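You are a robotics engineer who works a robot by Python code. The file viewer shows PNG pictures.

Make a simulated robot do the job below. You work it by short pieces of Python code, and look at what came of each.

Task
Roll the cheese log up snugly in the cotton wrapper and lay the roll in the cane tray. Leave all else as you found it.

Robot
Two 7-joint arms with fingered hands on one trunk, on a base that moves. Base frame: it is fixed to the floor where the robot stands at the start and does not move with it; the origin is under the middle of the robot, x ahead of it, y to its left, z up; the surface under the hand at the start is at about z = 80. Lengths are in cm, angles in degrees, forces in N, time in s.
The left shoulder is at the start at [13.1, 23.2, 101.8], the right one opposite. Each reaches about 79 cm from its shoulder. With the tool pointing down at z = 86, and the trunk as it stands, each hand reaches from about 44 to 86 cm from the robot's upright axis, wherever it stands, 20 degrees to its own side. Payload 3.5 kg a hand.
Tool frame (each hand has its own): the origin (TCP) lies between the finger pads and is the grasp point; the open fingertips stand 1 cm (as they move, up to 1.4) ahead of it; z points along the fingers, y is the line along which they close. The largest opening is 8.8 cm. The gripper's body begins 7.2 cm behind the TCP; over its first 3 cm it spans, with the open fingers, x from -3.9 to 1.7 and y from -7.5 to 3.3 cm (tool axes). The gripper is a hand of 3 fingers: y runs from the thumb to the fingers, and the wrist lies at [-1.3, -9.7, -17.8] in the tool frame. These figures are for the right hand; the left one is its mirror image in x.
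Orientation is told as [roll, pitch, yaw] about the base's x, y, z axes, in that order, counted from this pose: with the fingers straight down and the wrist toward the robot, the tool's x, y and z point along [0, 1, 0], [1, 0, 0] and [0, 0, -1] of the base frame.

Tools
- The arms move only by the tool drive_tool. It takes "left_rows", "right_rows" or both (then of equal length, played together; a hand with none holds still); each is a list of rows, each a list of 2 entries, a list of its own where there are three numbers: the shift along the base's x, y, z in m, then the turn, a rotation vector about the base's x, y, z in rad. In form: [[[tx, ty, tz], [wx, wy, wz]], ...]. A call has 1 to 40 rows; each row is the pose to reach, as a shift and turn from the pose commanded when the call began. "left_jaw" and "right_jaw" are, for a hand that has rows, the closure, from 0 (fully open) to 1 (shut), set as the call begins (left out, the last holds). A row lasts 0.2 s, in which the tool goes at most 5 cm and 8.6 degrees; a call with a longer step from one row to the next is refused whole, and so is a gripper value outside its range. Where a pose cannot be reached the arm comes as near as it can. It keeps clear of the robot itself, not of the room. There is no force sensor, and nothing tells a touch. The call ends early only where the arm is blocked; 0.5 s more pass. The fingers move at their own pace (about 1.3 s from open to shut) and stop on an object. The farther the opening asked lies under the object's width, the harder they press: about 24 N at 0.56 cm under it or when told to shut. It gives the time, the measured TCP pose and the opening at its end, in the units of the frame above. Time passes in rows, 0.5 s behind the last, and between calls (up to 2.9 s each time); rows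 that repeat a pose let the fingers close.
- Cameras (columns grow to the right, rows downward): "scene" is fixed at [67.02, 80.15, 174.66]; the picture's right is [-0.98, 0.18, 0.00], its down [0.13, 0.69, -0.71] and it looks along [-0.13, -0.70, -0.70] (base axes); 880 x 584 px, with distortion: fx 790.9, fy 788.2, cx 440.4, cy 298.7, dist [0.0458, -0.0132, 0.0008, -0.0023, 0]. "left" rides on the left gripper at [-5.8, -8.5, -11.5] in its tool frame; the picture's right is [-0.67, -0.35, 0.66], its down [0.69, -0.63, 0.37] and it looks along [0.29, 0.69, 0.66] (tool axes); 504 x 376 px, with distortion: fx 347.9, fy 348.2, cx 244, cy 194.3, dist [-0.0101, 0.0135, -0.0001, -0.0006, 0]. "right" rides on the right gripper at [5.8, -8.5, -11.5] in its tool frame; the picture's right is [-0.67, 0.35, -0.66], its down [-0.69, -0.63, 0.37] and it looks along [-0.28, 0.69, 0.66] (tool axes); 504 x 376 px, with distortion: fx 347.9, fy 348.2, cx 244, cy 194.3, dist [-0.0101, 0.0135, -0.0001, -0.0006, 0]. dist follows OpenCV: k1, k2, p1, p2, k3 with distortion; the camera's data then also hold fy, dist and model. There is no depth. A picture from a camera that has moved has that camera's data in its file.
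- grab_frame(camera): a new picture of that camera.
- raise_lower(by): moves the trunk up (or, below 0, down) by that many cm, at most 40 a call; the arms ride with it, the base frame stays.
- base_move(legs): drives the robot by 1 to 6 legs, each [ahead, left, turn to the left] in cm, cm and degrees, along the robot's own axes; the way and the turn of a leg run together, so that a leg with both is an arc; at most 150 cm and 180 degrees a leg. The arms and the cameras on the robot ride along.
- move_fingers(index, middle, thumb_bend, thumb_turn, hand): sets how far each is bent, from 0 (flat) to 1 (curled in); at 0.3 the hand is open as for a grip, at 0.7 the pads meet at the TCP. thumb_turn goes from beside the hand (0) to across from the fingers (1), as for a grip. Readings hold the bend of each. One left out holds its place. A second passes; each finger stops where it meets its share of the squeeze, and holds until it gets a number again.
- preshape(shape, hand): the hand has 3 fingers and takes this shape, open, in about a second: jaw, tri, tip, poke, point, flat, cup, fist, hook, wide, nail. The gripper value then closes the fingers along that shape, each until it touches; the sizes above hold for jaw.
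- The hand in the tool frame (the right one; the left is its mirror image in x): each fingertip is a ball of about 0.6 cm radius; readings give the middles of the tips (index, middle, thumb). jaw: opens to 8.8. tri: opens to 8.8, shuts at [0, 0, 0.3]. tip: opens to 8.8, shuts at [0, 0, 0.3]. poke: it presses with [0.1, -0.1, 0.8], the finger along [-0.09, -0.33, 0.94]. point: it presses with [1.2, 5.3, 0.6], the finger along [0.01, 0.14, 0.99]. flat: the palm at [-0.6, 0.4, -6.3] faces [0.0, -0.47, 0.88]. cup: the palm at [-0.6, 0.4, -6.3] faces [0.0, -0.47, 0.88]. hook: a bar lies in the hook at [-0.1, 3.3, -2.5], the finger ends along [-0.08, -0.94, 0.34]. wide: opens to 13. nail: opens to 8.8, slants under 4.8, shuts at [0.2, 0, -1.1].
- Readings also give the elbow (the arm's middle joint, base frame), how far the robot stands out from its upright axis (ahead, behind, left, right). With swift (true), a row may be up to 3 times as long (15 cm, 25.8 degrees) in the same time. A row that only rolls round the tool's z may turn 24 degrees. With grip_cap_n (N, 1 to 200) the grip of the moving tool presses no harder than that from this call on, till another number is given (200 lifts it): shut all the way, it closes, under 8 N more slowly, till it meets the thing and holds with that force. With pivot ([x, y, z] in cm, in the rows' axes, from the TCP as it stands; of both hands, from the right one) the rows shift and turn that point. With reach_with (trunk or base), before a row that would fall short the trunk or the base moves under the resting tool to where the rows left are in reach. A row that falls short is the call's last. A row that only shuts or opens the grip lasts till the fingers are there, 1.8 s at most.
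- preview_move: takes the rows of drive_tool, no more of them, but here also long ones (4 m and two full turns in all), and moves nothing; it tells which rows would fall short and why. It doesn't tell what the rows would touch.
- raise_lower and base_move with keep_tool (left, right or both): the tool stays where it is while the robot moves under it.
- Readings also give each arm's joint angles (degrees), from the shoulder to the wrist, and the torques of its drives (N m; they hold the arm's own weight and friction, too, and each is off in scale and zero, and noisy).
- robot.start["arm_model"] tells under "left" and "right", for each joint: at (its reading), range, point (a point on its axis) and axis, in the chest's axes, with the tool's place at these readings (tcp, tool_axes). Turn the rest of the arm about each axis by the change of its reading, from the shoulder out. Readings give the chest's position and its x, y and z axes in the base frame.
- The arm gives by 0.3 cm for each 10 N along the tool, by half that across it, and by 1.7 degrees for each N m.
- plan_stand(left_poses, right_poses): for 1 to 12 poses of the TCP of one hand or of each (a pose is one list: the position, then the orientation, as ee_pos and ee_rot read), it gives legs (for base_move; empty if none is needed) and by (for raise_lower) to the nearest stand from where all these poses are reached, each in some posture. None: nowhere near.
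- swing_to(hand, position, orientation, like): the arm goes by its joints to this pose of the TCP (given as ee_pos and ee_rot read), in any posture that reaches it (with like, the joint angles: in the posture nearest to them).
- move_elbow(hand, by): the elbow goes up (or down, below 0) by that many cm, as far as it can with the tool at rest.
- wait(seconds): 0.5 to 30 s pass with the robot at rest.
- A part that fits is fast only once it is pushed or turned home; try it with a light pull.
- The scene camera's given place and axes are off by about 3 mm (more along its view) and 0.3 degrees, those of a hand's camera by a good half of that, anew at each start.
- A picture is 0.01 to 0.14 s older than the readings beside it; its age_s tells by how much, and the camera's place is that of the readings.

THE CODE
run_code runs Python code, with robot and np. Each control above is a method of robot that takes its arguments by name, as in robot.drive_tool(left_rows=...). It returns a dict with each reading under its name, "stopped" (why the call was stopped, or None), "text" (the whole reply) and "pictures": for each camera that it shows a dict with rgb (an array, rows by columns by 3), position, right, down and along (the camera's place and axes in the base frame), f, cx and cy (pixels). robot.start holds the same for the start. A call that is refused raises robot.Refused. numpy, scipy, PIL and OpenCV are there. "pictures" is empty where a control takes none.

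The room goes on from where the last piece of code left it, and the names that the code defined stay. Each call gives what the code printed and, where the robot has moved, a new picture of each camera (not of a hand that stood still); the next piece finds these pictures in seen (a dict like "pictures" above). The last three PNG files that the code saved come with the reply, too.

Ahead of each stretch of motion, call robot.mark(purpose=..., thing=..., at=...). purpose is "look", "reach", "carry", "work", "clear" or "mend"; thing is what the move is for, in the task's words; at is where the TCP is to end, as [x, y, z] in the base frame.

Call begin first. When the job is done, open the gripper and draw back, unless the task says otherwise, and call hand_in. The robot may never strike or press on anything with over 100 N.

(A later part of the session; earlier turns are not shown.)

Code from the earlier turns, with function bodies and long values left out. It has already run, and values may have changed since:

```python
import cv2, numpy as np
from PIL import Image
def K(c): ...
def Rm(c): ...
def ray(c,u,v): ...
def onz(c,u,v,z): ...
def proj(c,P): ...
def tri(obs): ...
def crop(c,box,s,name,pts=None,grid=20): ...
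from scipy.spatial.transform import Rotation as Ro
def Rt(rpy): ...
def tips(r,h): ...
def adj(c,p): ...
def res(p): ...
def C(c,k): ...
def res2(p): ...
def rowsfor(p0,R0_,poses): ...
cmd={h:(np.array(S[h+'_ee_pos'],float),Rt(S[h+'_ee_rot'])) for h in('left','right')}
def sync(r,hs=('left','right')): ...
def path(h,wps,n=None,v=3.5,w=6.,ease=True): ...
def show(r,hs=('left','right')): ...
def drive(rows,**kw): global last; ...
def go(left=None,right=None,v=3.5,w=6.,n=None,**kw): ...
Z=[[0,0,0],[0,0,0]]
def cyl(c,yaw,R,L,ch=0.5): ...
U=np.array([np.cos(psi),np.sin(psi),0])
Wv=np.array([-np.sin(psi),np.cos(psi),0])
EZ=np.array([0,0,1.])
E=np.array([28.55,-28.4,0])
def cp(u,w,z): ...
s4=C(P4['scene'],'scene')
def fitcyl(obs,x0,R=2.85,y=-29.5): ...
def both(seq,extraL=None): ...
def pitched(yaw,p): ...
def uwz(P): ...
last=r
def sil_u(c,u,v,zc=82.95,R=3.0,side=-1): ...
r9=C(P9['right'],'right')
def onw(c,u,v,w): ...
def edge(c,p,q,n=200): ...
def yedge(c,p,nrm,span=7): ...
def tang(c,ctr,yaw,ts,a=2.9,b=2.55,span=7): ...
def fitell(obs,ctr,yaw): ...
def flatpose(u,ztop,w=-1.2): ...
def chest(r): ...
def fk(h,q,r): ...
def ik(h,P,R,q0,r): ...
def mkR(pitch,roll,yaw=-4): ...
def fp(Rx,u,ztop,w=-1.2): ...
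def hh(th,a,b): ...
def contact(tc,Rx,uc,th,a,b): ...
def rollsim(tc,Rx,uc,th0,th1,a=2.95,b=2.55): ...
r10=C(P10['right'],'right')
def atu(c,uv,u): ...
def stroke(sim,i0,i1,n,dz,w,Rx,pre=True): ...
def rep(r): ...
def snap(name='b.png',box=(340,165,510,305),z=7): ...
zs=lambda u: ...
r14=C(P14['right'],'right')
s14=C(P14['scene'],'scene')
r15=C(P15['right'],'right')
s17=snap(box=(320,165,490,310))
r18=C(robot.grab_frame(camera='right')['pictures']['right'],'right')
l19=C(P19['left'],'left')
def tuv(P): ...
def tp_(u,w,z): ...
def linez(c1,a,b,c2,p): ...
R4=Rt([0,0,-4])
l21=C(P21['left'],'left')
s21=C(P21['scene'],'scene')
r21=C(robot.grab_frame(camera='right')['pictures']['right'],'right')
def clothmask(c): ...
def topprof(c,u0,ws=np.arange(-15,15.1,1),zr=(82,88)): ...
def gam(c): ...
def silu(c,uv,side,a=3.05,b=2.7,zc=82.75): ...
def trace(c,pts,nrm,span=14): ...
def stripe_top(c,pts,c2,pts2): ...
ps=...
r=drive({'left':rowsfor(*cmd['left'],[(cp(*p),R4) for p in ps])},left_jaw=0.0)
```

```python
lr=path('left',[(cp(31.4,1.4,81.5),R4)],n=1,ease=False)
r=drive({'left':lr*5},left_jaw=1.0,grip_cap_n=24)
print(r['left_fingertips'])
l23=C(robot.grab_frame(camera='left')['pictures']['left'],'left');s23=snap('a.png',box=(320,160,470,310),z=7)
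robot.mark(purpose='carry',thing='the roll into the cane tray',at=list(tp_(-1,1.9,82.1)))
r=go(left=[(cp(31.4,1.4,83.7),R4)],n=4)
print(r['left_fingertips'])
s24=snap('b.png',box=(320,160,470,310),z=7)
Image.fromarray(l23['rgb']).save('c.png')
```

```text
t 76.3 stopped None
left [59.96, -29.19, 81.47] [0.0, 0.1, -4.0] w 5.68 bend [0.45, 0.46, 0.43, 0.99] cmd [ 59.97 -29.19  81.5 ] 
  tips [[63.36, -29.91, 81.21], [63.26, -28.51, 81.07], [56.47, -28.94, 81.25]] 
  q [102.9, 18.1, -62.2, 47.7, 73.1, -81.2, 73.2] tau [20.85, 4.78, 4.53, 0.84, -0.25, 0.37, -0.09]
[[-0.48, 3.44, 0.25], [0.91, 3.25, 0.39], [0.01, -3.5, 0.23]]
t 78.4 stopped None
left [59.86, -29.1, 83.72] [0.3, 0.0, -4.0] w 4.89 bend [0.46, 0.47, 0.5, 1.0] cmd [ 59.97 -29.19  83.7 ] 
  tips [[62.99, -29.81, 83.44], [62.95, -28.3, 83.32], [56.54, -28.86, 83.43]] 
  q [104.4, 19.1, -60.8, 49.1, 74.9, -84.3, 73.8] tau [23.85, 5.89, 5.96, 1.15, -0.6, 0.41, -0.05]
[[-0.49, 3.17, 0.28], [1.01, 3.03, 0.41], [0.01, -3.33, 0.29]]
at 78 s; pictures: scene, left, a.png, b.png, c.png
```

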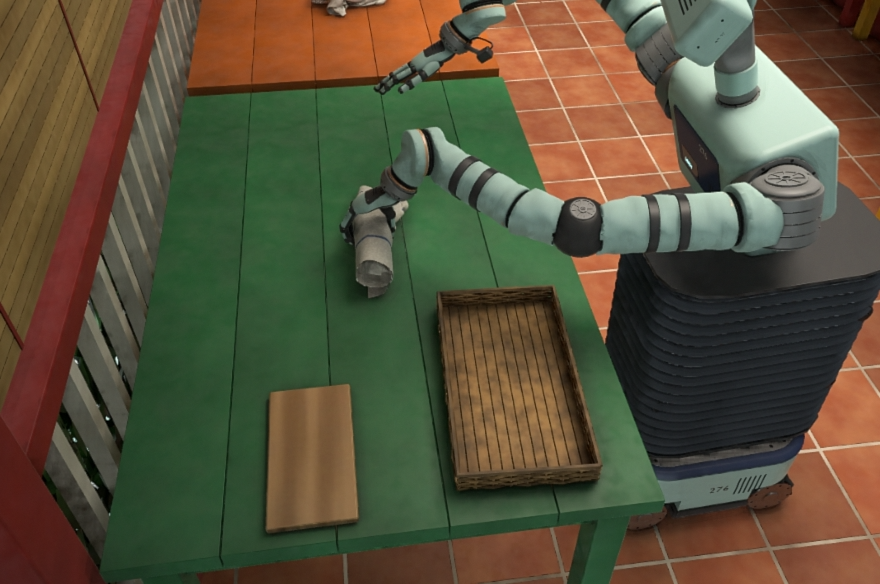

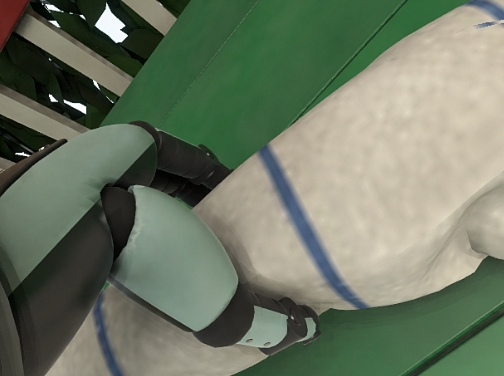

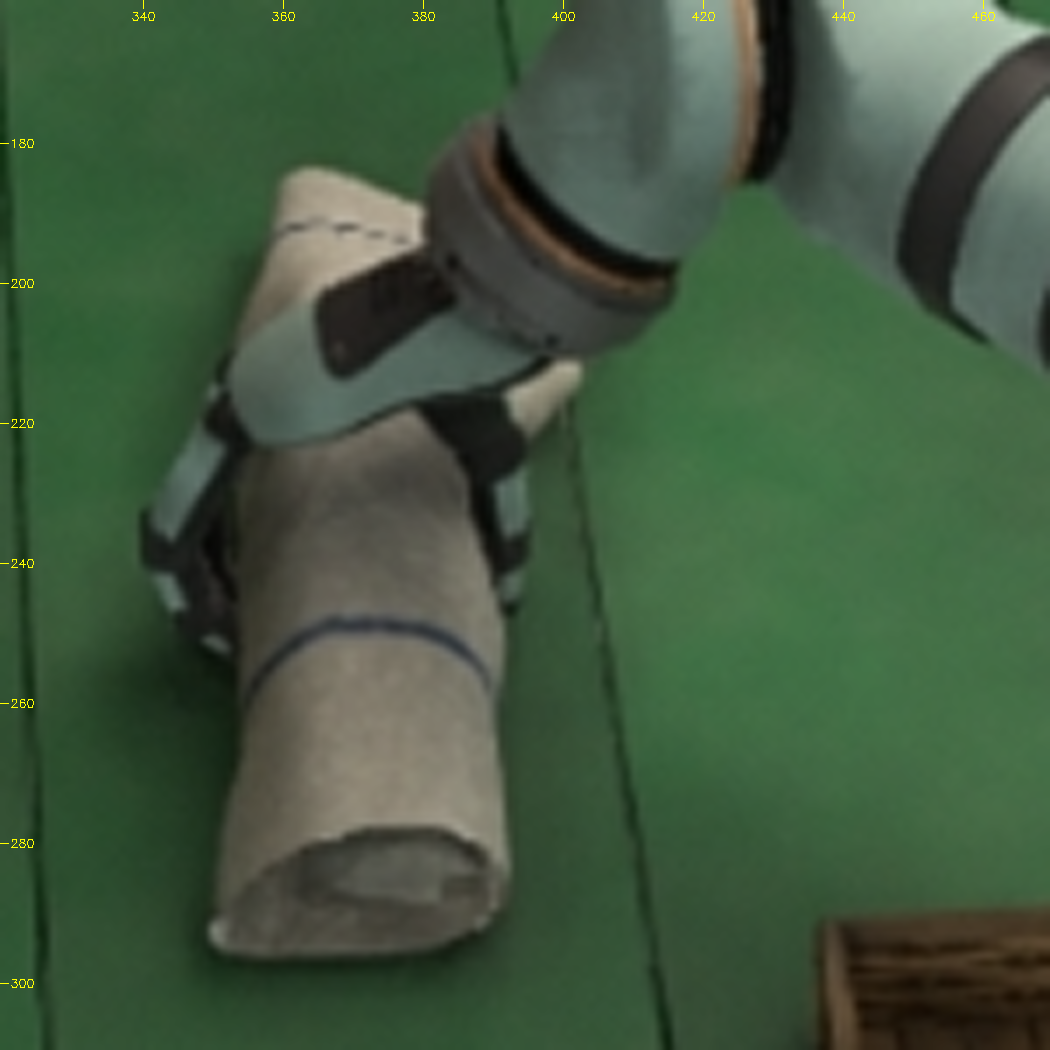

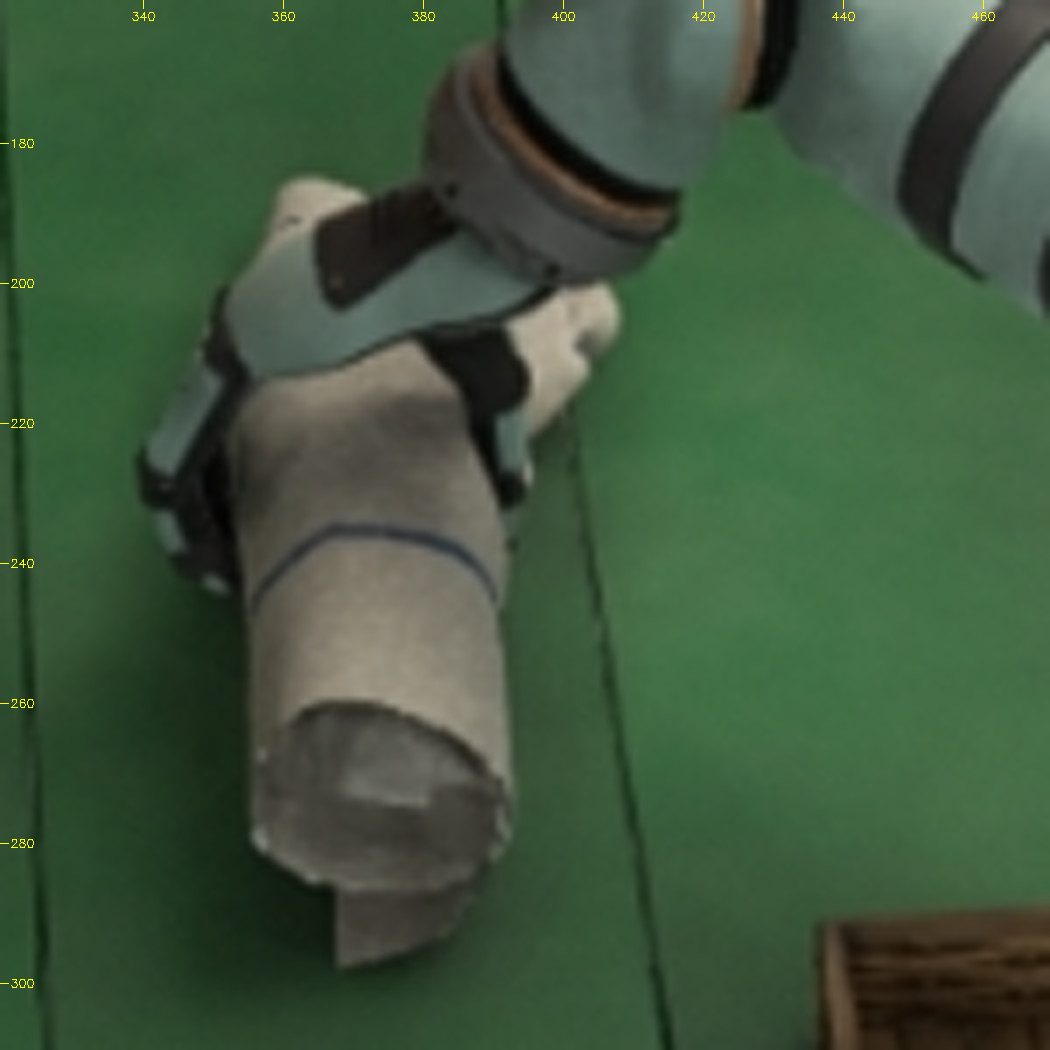

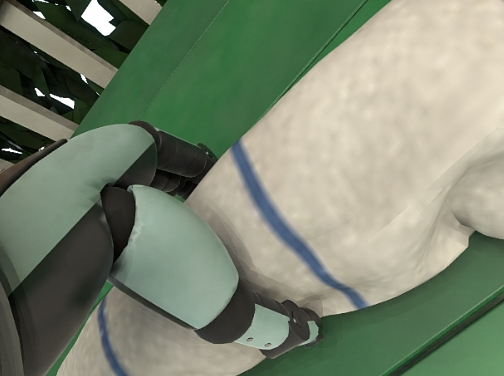

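```python
P24=dict(seen);l24=C(P24['left'],'left')
r24=C(robot.grab_frame(camera='right')['pictures']['right'],'right')
crop(r24,(0,0,200,240),4,'a.png');crop(l24,(240,0,504,376),3,'b.png')
def rolled(a,yaw=-4):
    y=np.radians(yaw);return Ro.from_rotvec(np.radians(a)*np.array([np.cos(y),np.sin(y),0])).as_matrix()@Rt([0,0,yaw])
print('wrist L',rolled(-22)@np.array([1.3,-9.7,-17.8]),'cam L',rolled(-22)@np.array([-5.8,-8.5,-11.5]))
for A in(22,):
    RL,RR=rolled(-A),rolled(A);RL6,RR6=rolled(-A,-6),rolled(A,-6)
    Ls=[(cp(31.3,1.4,81.5),R4),(cp(31.3,5.7,82),RL),(cp(31.3,5.7,81.8),RL),(cp(31.3,5.7,91.5),RL),(np.array([54,-6,92.]),RL),(tp_(5,5.7,90),RL6),(tp_(-1,5.7,82.3),RL6),(tp_(-1,9,92),RL6)]
    Rs=[(np.array([50,-48,94.]),Rt([8,0,-4])),(cp(31.5,-7,89),RR),(cp(31.3,-4.3,82.2),RR),(cp(31.3,-4.3,91.9),RR),(np.array([53.3,-16,92.4]),RR),(tp_(5,-4.3,90.4),RR6),(tp_(-1,-4.3,82.7),RR6),(tp_(-1,-8,92),RR6)]
    print(robot.preview_move(left_rows=rowsfor(*cmd['left'],Ls),right_rows=rowsfor(*cmd['right'],Rs))['text'])
    for h,sq in(('left',Ls),('right',Rs)):
        q=np.array(last[h+'_joint angles'])
        for P,R in sq:
            q,e=ik(h,P,R,q,last);print(h,q.round(0),round(e,2),fk(h,q,last)[2][3].round(0))
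```

```text
wrist L [-9.13  8.53 16.02] cam L [-8.55 -0.47 12.84]
right hand would fall short: row 6, 7 (row 6: the arm would meet the robot's body; short by 4.8 cm and 0.0 degrees; the last pose is in reach with the trunk moved by -5.0 cm; with reach_with the robot looks for a place from which the rows are in reach)
left fingertips at the last pose, as now bent (base frame): [[46.0, 14.6, 91.9], [46.1, 15.9, 91.3], [39.6, 15.7, 91.7]]
right fingertips at the last pose, as now bent (base frame): [[49.2, -2.2, 94.5], [49.8, -3.9, 93.4], [45.9, -0.3, 97.1]]
left [103.  17. -62.  46.  73. -80.  72.] 0.0 [29. -8. 98.]
left [ 91.  32. -52.  62.  78. -67.  69.] 0.0 [29.  2. 95.]
left [ 91.  32. -52.  62.  77. -67.  69.] 0.0 [29.  2. 95.]
left [100.  33. -50.  61.  86. -78.  71.] 0.0 [ 30.   1. 100.]
left [ 84.  65. -40.  88. 100. -79.  65.] 0.0 [22. 17. 99.]
left [ 59.  83. -22.  85. 120. -76.  36.] 0.0 [12. 25. 99.]
left [ 32.  90. -13.  99. 117. -56.  29.] 0.0 [ 6. 27. 99.]
left [ 39.  97.  -9.  91. 132. -70.  29.] 0.0 [  6.  27. 103.]
right [ 139.   75. -115.  101. -107.   58. -132.] 0.0 [ 18. -69. 116.]
right [ 122.   54. -104.   75.  -97.   43. -128.] 0.0 [ 26. -61. 111.]
right [ 116.   49. -106.   74. -105.   37. -116.] 0.0 [ 28. -59. 107.]
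right [ 124.   52. -102.   73.  -97.   48. -128.] 0.0 [ 26. -59. 112.]
right [ 133.   29. -103.   71. -107.   55. -104.] 0.0 [ 27. -47. 114.]
right [ 134.   -7. -101.   32. -103.   65. -109.] 0.0 [ 22. -30. 108.]
right [ 133.   -5. -105.   55. -115.   61.  -82.] 0.0 [ 23. -31. 108.]
right [ 142.    8. -101.   68. -111.   66.  -86.] 0.0 [ 23. -35. 115.]
at 78 s; pictures: scene, a.png, b.png
```

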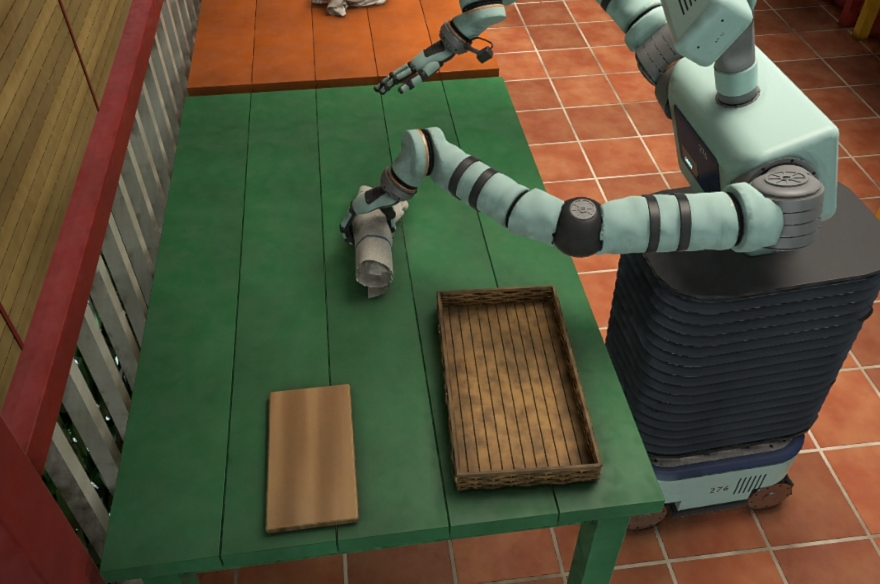

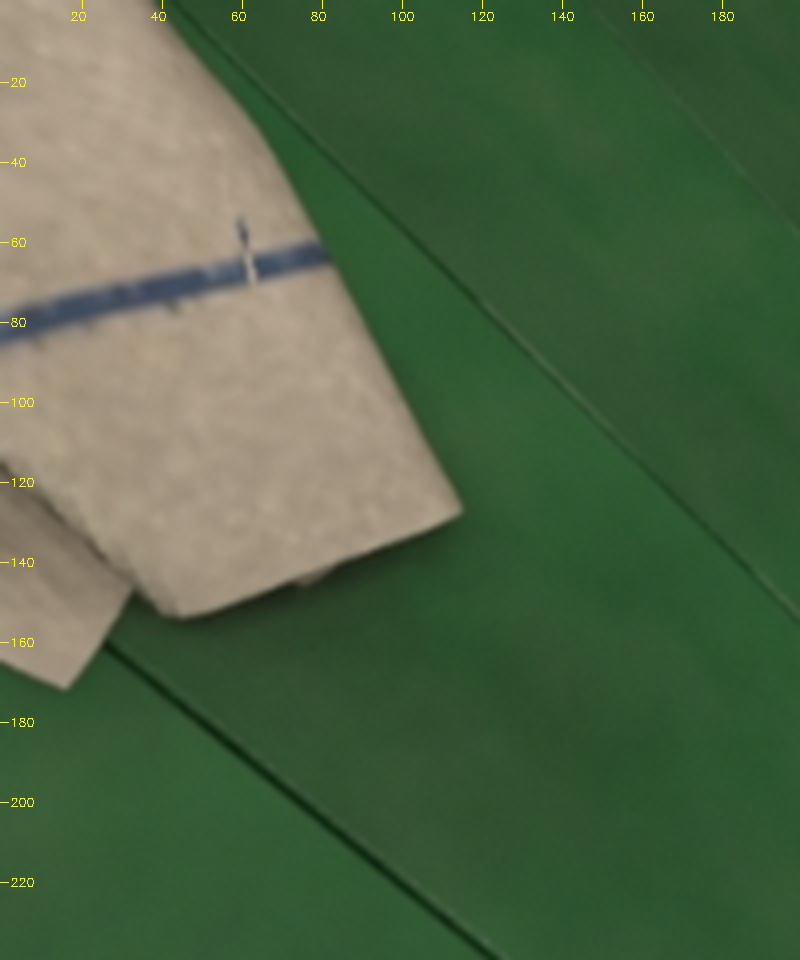

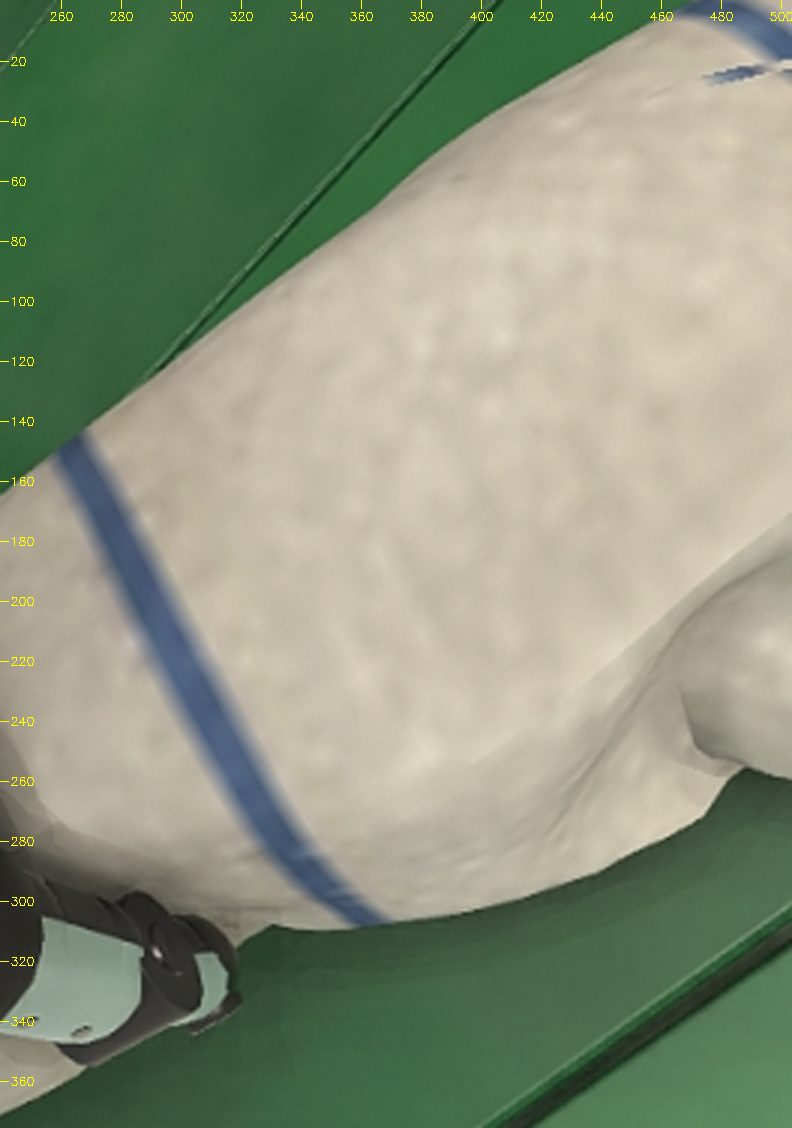

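```python
robot.mark(purpose='mend',thing='take the roll with both hands',at=list(cp(31.3,5.7,81.9)))
r=go(left=[(cp(31.3,1.4,81.65),R4)],n=3)
r=robot.preshape(shape='jaw',hand='right');last=r;print(r['right_grip_width'],r['right_shape'])
RL,RR=rolled(-22),rolled(22)
lr=[Z]*4+path('left',[(cp(31.25,2.5,82.2),rolled(-6)),(cp(31.25,5.2,82.3),rolled(-19)),(cp(31.25,5.7,81.9),RL)],n=7)
rr=path('right',[(np.array([54,-46,92.5]),rolled(12)),(cp(31.5,-7.2,88.3),RR)],n=11)
pv=robot.preview_move(left_rows=lr,right_rows=rr)['text'];print(pv)
if pv.startswith('every'):
    r=drive({'left':lr,'right':rr},left_jaw=0.0,right_jaw=0.0)
    print([uwz(t) for t in tips(r,'left')],[uwz(t) for t in tips(r,'right')])
    s25=snap(box=(310,130,480,310))
```

```text
t 79.5 stopped None
left [59.74, -28.98, 81.82] [0.1, 0.1, -3.9] w 4.55 bend [0.47, 0.47, 0.55, 1.0] cmd [ 59.87 -29.19  81.65] 
  tips [[62.79, -29.78, 81.43], [62.9, -28.26, 81.35], [56.55, -28.83, 81.6]] 
  q [102.7, 18.7, -61.4, 49.2, 73.0, -82.4, 73.9] tau [22.24, 4.18, 4.86, 0.78, -0.21, 0.41, -0.17]
8.25 jaw
every row is in reach
left fingertips at the last pose, as now bent (base frame): [[63.1, -25.6, 81.9], [63.2, -24.3, 81.2], [56.9, -24.6, 81.7]]
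right fingertips at the last pose, as now bent (base frame): [[64.4, -37.5, 88.5], [64.5, -38.8, 87.9], [55.0, -36.6, 88.5]]
t 83.9 stopped None
left [60.05, -24.81, 81.98] [-22.0, 0.2, -4.0] w 7.99 bend [0.3, 0.3, 0.36, 0.98] cmd [ 60.12 -24.89  81.9 ] 
  tips [[64.95, -25.8, 82.03], [65.0, -24.45, 81.2], [55.09, -24.43, 81.9]] 
  q [91.7, 33.1, -53.2, 64.0, 78.1, -67.8, 70.7] tau [20.43, 4.88, 5.86, 1.84, -0.15, 0.52, -0.06]
right [59.51, -37.66, 88.58] [22.0, 0.1, -3.8] w 8.56 bend [0.31, 0.3, 0.3, 0.97] cmd [ 59.47 -37.78  88.3 ] 
  tips [[64.4, -37.41, 88.59], [64.44, -38.72, 88.07], [54.41, -37.29, 88.51]] 
  q [122.1, 55.3, -104.8, 76.9, -97.2, 42.6, -127.0] tau [13.86, 3.24, 5.75, -2.19, -0.14, -0.36, 0.0]
[array([36.13,  5.14, 82.03]), array([36.09,  6.49, 81.2 ]), array([26.2 ,  5.81, 81.9 ])] [array([36.39, -6.49, 88.59]), array([36.52, -7.79, 88.07]), array([26.42, -7.07, 88.51])]
at 84 s; pictures: scene, right, left, b.png
```

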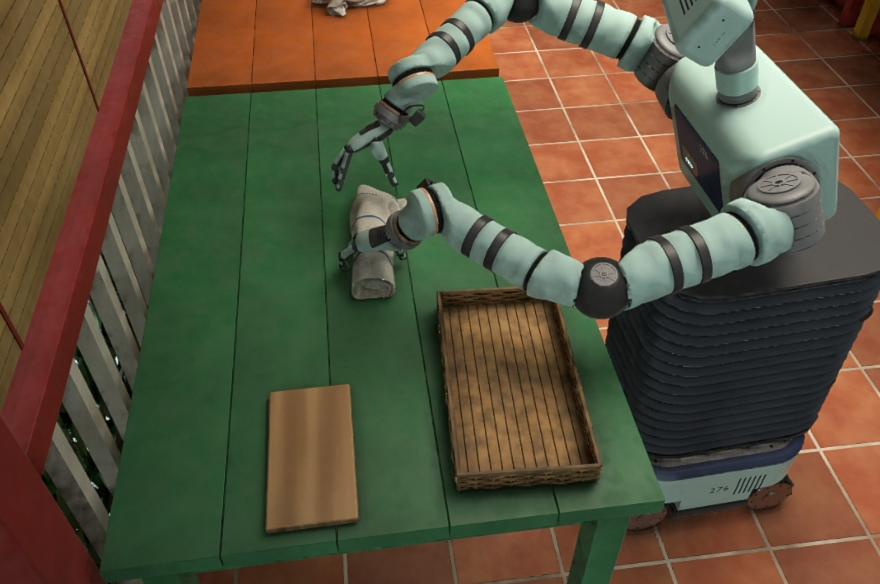

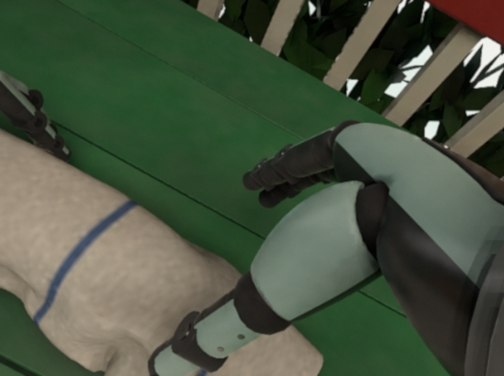

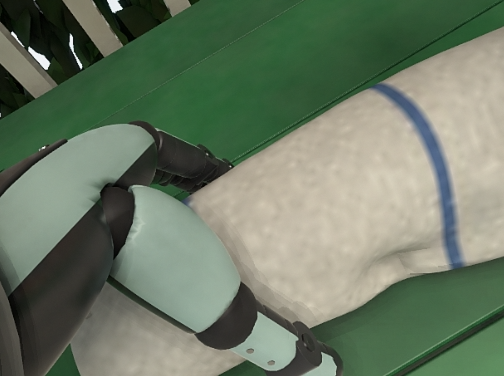

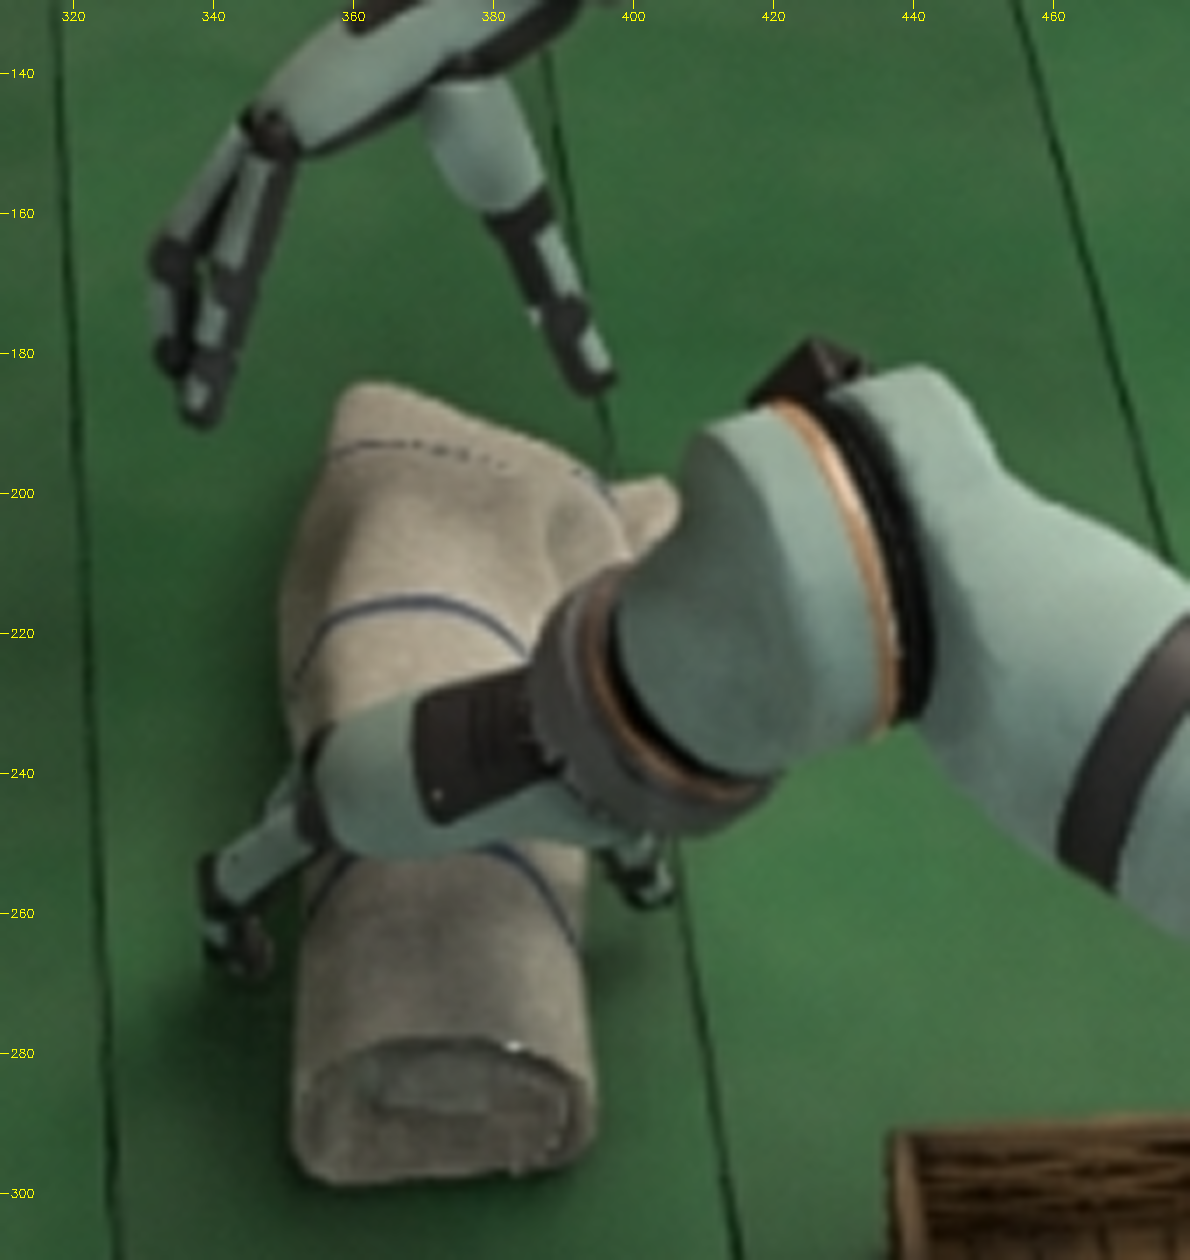

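```python
P25=dict(seen);l25=C(P25['left'],'left');r25=C(P25['right'],'right')
print('l far',[silu(l25,p,1) for p in trace(l25,[(240,166),(280,141),(320,117),(350,100),(400,73),(450,49)],(0.5,0.85),8)])
print('r far',[silu(r25,p,1) for p in trace(r25,[(30,144),(90,177),(150,211),(185,238),(220,256)],(-0.5,0.85),8)])
r=go(left=[(cp(31.5,5.6,81.85),RL)],right=[(cp(31.55,-4.1,81.85),RR)],v=2.2)
r=drive({'left':[Z],'right':[Z]},left_jaw=1.0,right_jaw=1.0,grip_cap_n=20)
print(r['left_fingertips'],r['right_fingertips'])
s26=snap('a.png',box=(310,130,480,310),z=6)
robot.mark(purpose='carry',thing='the roll into the cane tray',at=list(tp_(-1,5.7,82.4)))
def mv2(offs,**kw):
    return go(left=[(cmd['left'][0]+o,cmd['left'][1]) for o in offs],right=[(cmd['right'][0]+o,cmd['right'][1]) for o in offs],**kw)
r=mv2([3*EZ],n=4)
print(r['left_fingertips'],r['right_fingertips'])
s27=snap('b.png',box=(310,130,480,310),z=6)
```

```text
l far [(31.98, 4.6), (32.06, 2.6), (32.08, 0.6), (32.14, -0.9), (31.96, -3.3), (31.63, -5.5)]
r far [(31.68, 5.7), (31.95, 1.8), (31.82, -2.2), (31.4, -4.7), (31.56, -7.0)]
t 87.4 stopped None
left [60.34, -24.77, 81.78] [-22.0, 0.2, -4.0] w 7.99 bend [0.3, 0.3, 0.36, 0.98] cmd [ 60.36 -25.01  81.85] 
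  tips [[65.24, -25.76, 81.83], [65.29, -24.41, 81.0], [55.38, -24.39, 81.7]] 
  q [91.9, 32.4, -53.2, 62.6, 78.1, -67.3, 69.8] tau [20.34, 5.4, 5.65, 1.44, -0.09, 0.53, -0.1]
right [59.65, -34.62, 82.22] [22.0, 0.2, -3.8] w 8.56 bend [0.31, 0.3, 0.3, 0.97] cmd [ 59.74 -34.69  81.85] 
  tips [[64.54, -34.37, 82.22], [64.58, -35.68, 81.7], [54.55, -34.25, 82.16]] 
  q [116.9, 48.5, -106.3, 74.6, -104.9, 36.8, -115.6] tau [14.02, 3.38, 5.38, -2.06, -0.28, -0.41, 0.04]
t 89.7 stopped None
left [60.36, -24.92, 81.75] [-22.0, 0.2, -4.0] w 5.29 bend [0.48, 0.5, 0.43, 0.99] cmd [ 60.36 -25.01  81.85] 
  tips [[63.28, -25.74, 81.52], [63.17, -24.45, 81.01], [56.57, -24.71, 81.55]] 
  q [91.9, 32.4, -53.2, 62.7, 78.0, -67.4, 70.0] tau [21.98, 4.88, 6.55, 1.83, 0.06, 0.83, -0.09]
right [59.7, -34.75, 82.05] [22.0, 0.2, -3.7] w 5.27 bend [0.46, 0.47, 0.47, 1.0] cmd [ 59.74 -34.69  81.85] 
  tips [[62.97, -34.37, 82.01], [62.77, -35.66, 81.41], [56.2, -34.65, 81.81]] 
  q [116.9, 48.7, -106.4, 74.9, -105.0, 36.8, -115.5] tau [14.73, 3.52, 5.76, -2.59, -0.22, -0.45, 0.06]
[[-0.49, 2.97, 0.44], [0.89, 2.77, 0.43], [0.03, -3.79, 0.22]] [[0.54, 3.24, 0.25], [-0.89, 3.12, 0.32], [-0.21, -3.5, 0.19]]
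t 91.2 stopped None
left [60.28, -24.84, 84.95] [-22.0, 0.1, -4.0] w 4.75 bend [0.5, 0.52, 0.46, 0.99] cmd [ 60.36 -25.01  84.85] 
  tips [[62.95, -25.54, 84.84], [62.83, -24.23, 84.21], [56.66, -24.67, 84.78]] 
  q [94.2, 33.4, -52.1, 63.6, 80.6, -71.1, 71.2] tau [22.24, 5.24, 6.65, 1.99, 0.1, 0.85, -0.05]
right [59.56, -34.68, 85.04] [22.0, 0.2, -3.7] w 5.03 bend [0.46, 0.47, 0.5, 1.0] cmd [ 59.74 -34.69  84.85] 
  tips [[62.83, -34.3, 85.0], [62.63, -35.59, 84.4], [56.11, -34.5, 84.82]] 
  q [120.3, 49.6, -107.1, 75.1, -100.9, 38.7, -118.8] tau [15.79, 4.26, 6.16, -2.52, -0.23, -0.53, 0.06]
[[-0.43, 2.71, 0.29], [1.01, 2.5, 0.39], [-0.01, -3.62, 0.19]] [[0.54, 3.24, 0.25], [-0.89, 3.12, 0.32], [-0.13, -3.45, 0.2]]
at 91 s; pictures: scene, right, left, a.png, b.png
```

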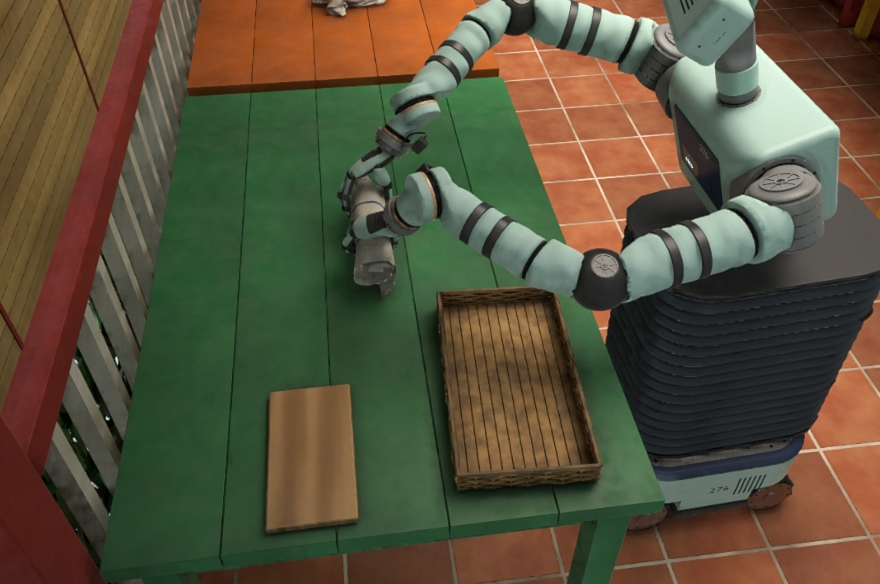

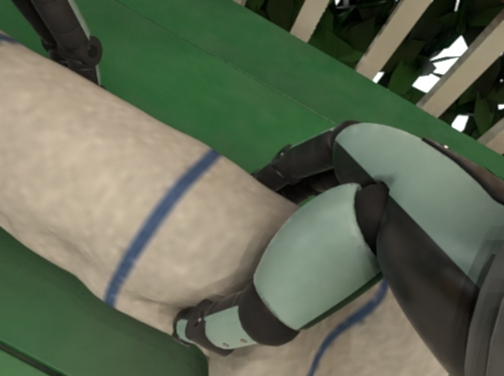

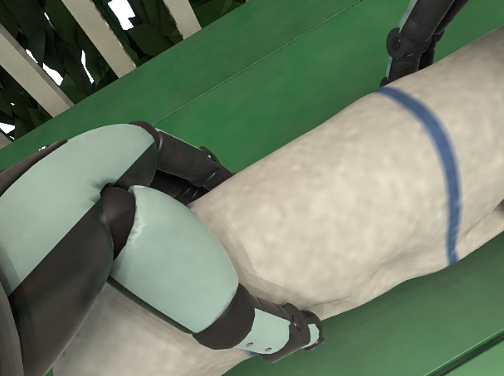

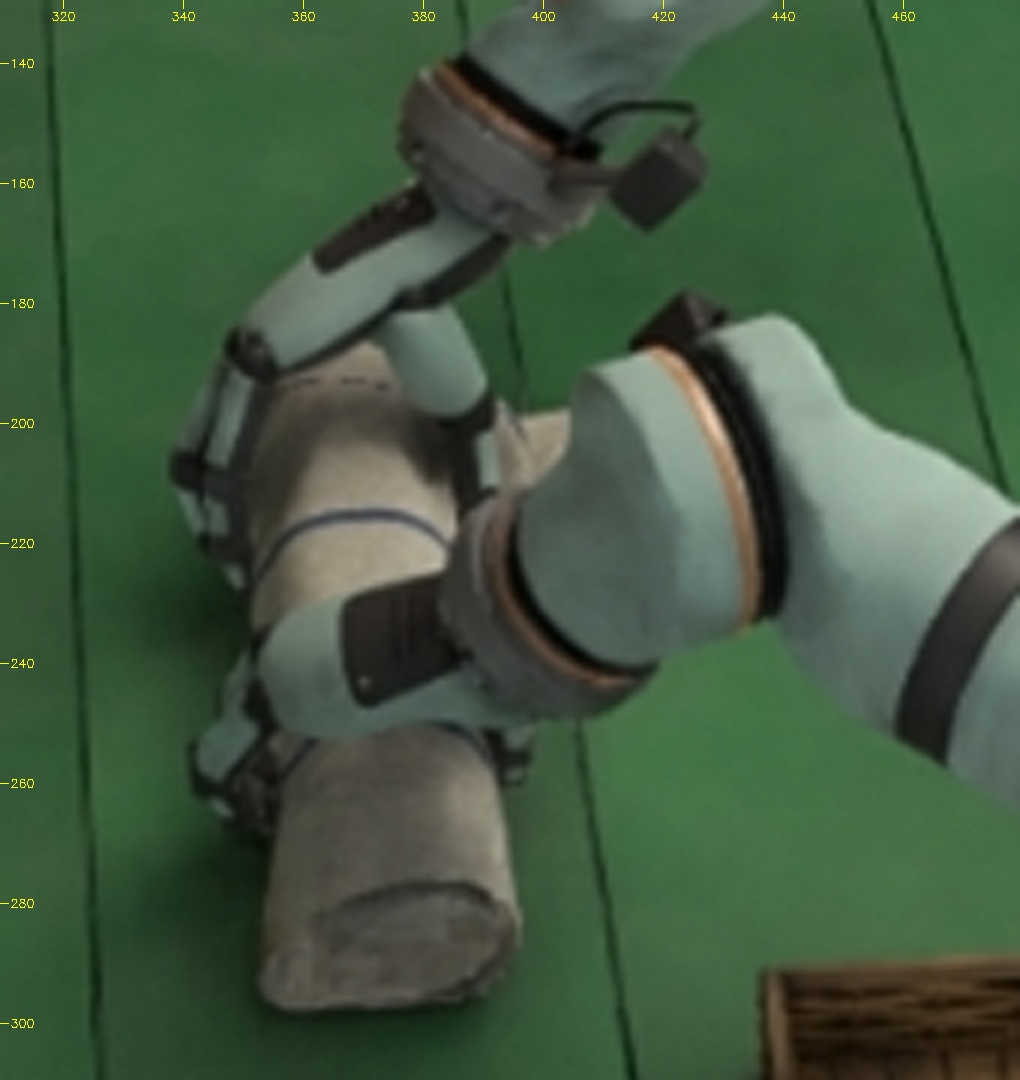

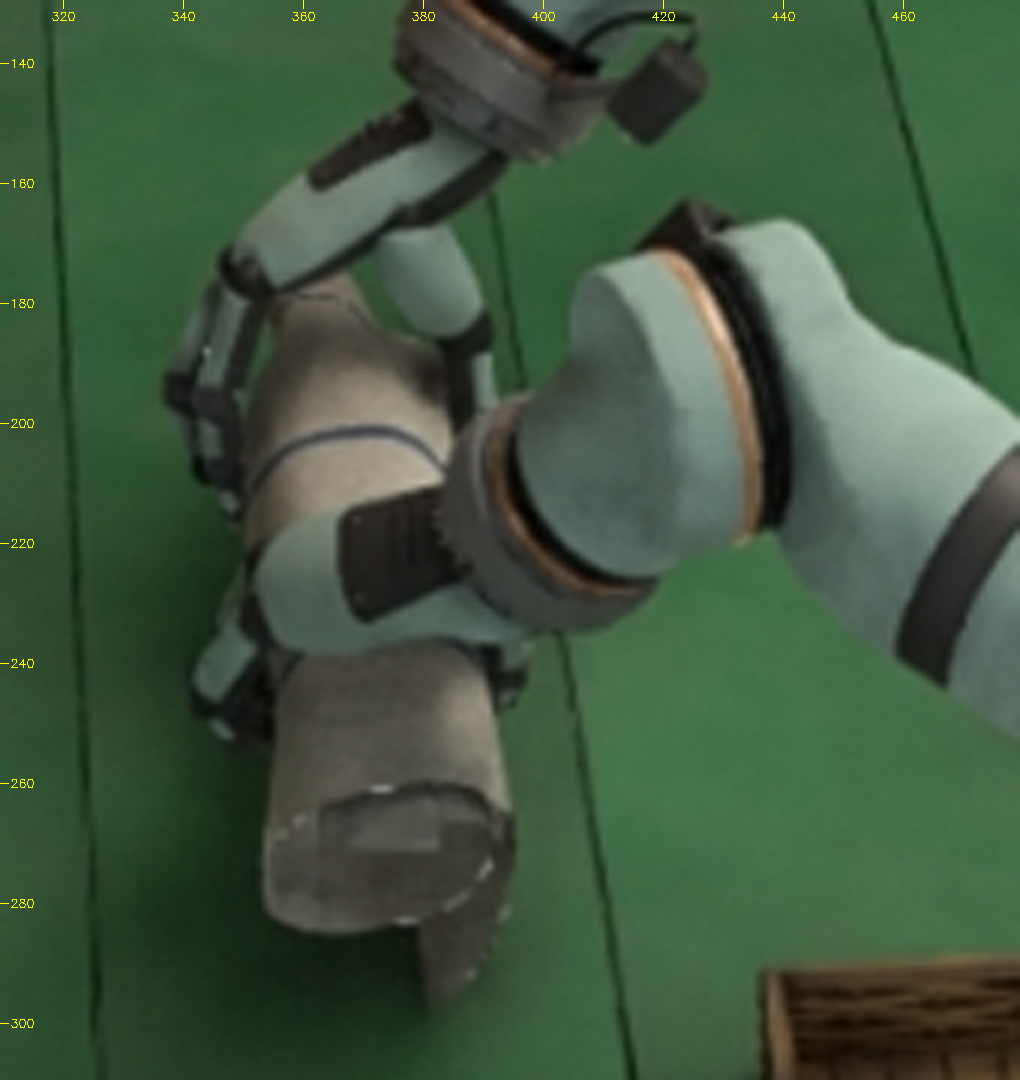

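```python
r=mv2([3.5*EZ-1*U,7*EZ-5*U],v=2.0)
print(r['left_fingertips'],r['right_fingertips'])
s28=snap('a.png',box=(320,100,520,300),z=6)
ok=r['left_grip_width']>4.0 and r['right_grip_width']>4.3 and not r['stopped']
print(ok)
```

```text
t 95.9 stopped None
left [55.29, -24.79, 91.76] [-22.0, 0.2, -4.0] w 4.6 bend [0.5, 0.52, 0.47, 1.0] cmd [ 55.38 -24.66  91.85] 
  tips [[57.96, -25.49, 91.64], [57.84, -24.18, 91.01], [51.81, -24.51, 91.54]] 
  q [97.3, 41.0, -50.8, 80.2, 86.8, -83.3, 85.3] tau [21.13, 5.64, 7.73, -0.91, -0.62, 0.42, -0.08]
right [54.64, -34.41, 91.75] [22.0, 0.1, -4.0] w 4.5 bend [0.47, 0.51, 0.52, 1.0] cmd [ 54.75 -34.34  91.85] 
  tips [[57.82, -34.06, 91.64], [57.21, -35.34, 91.11], [51.71, -34.21, 91.56]] 
  q [130.6, 57.9, -107.7, 90.1, -104.7, 46.2, -113.1] tau [13.83, 2.7, 6.27, -2.64, -0.1, -0.35, -0.12]
[[-0.43, 2.71, 0.29], [1.01, 2.5, 0.39], [0.12, -3.49, 0.2]] [[0.49, 3.15, 0.31], [-0.93, 2.63, 0.31], [-0.08, -2.94, 0.18]]
True
at 96 s; pictures: scene, right, left, a.png
```

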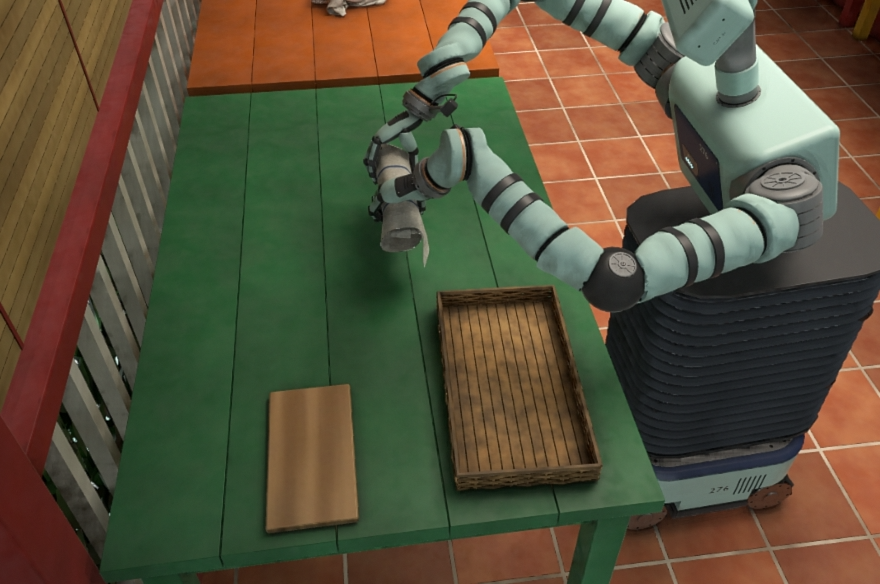

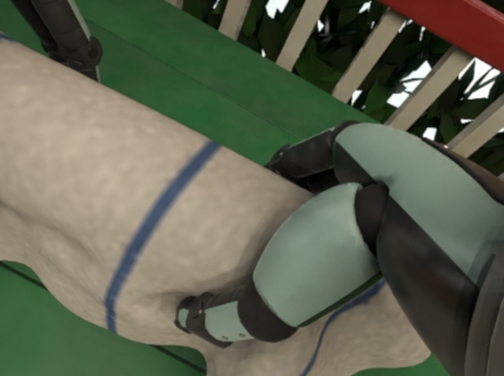

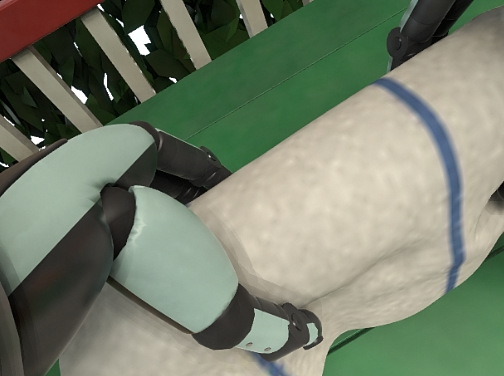

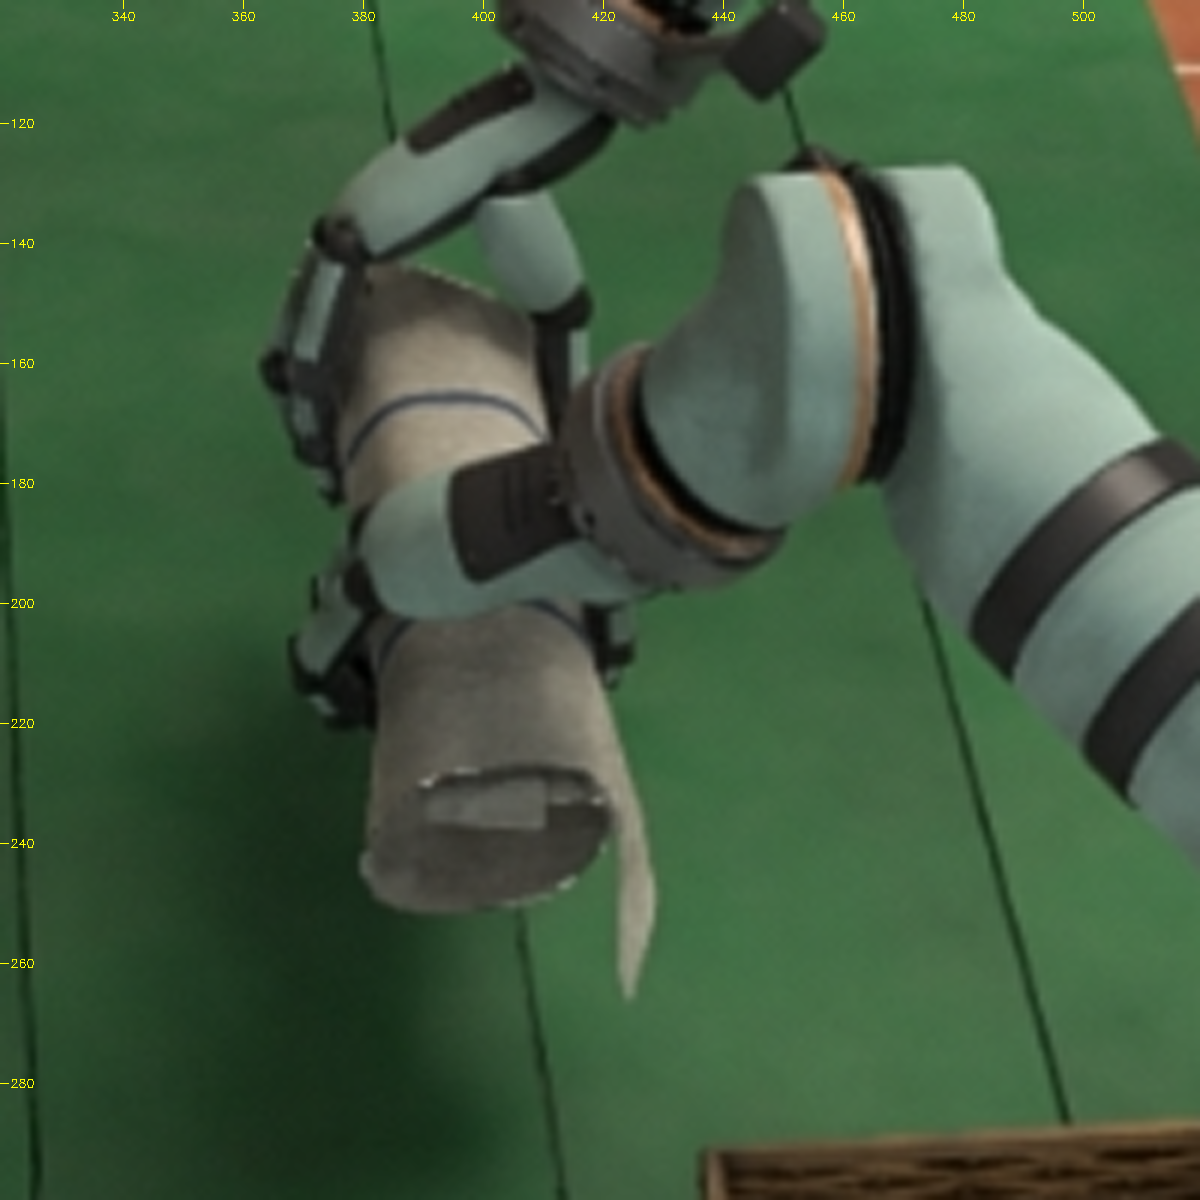

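```python
print('tail corner',onw(s28,424.3,266,14.5),'top',onw(s28,404,227,14.5),'loop bottom',onw(s28,395,251,14.5))
r=robot.base_move(legs=[[0,34,0]]);
d={h:np.array(r[h+'_ee_pos'])-np.array(last[h+'_ee_pos']) for h in('left','right')};print(d)
last=r;sync(r);show(r);print(r['robot x, y, heading'],r['left_fingertips'],r['right_fingertips'])
s29=snap('a.png',box=(360,220,620,500),z=4)
```

```text
tail corner [22.88 14.5  87.  ] top [25.94 14.5  95.61] loop bottom [27.56 14.5  90.75]
{'left': array([ 0.04, 34.41,  0.07]), 'right': array([ 0.06, 34.25,  0.19])}
t 109.3 stopped None
left [55.33, 9.62, 91.83] [-22.0, 0.4, -4.0] w 4.6 bend [0.5, 0.52, 0.47, 0.99] cmd [55.33  9.62 91.83] 
  tips [[58.0, 8.92, 91.7], [57.87, 10.23, 91.07], [51.85, 9.9, 91.62]] 
  q [97.3, 41.1, -50.8, 80.3, 87.0, -83.4, 85.3] tau [21.17, 5.68, 7.47, 0.46, -0.46, 0.71, -0.08]
right [54.7, -0.16, 91.94] [21.9, 0.1, -4.1] w 4.5 bend [0.47, 0.51, 0.52, 1.0] cmd [54.7  -0.16 91.94] 
  tips [[57.88, 0.18, 91.83], [57.27, -1.09, 91.3], [51.77, 0.04, 91.75]] 
  q [130.6, 57.8, -107.7, 90.1, -104.6, 46.2, -113.2] tau [13.67, 3.05, 6.34, -2.33, -0.22, -0.42, 0.01]
[-13.77, 8.08, -0.2] [[-0.43, 2.71, 0.29], [1.01, 2.5, 0.39], [0.12, -3.49, 0.2]] [[0.49, 3.15, 0.31], [-0.93, 2.63, 0.31], [-0.08, -2.94, 0.18]]
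at 110 s; pictures: scene, right, left, a.png
```

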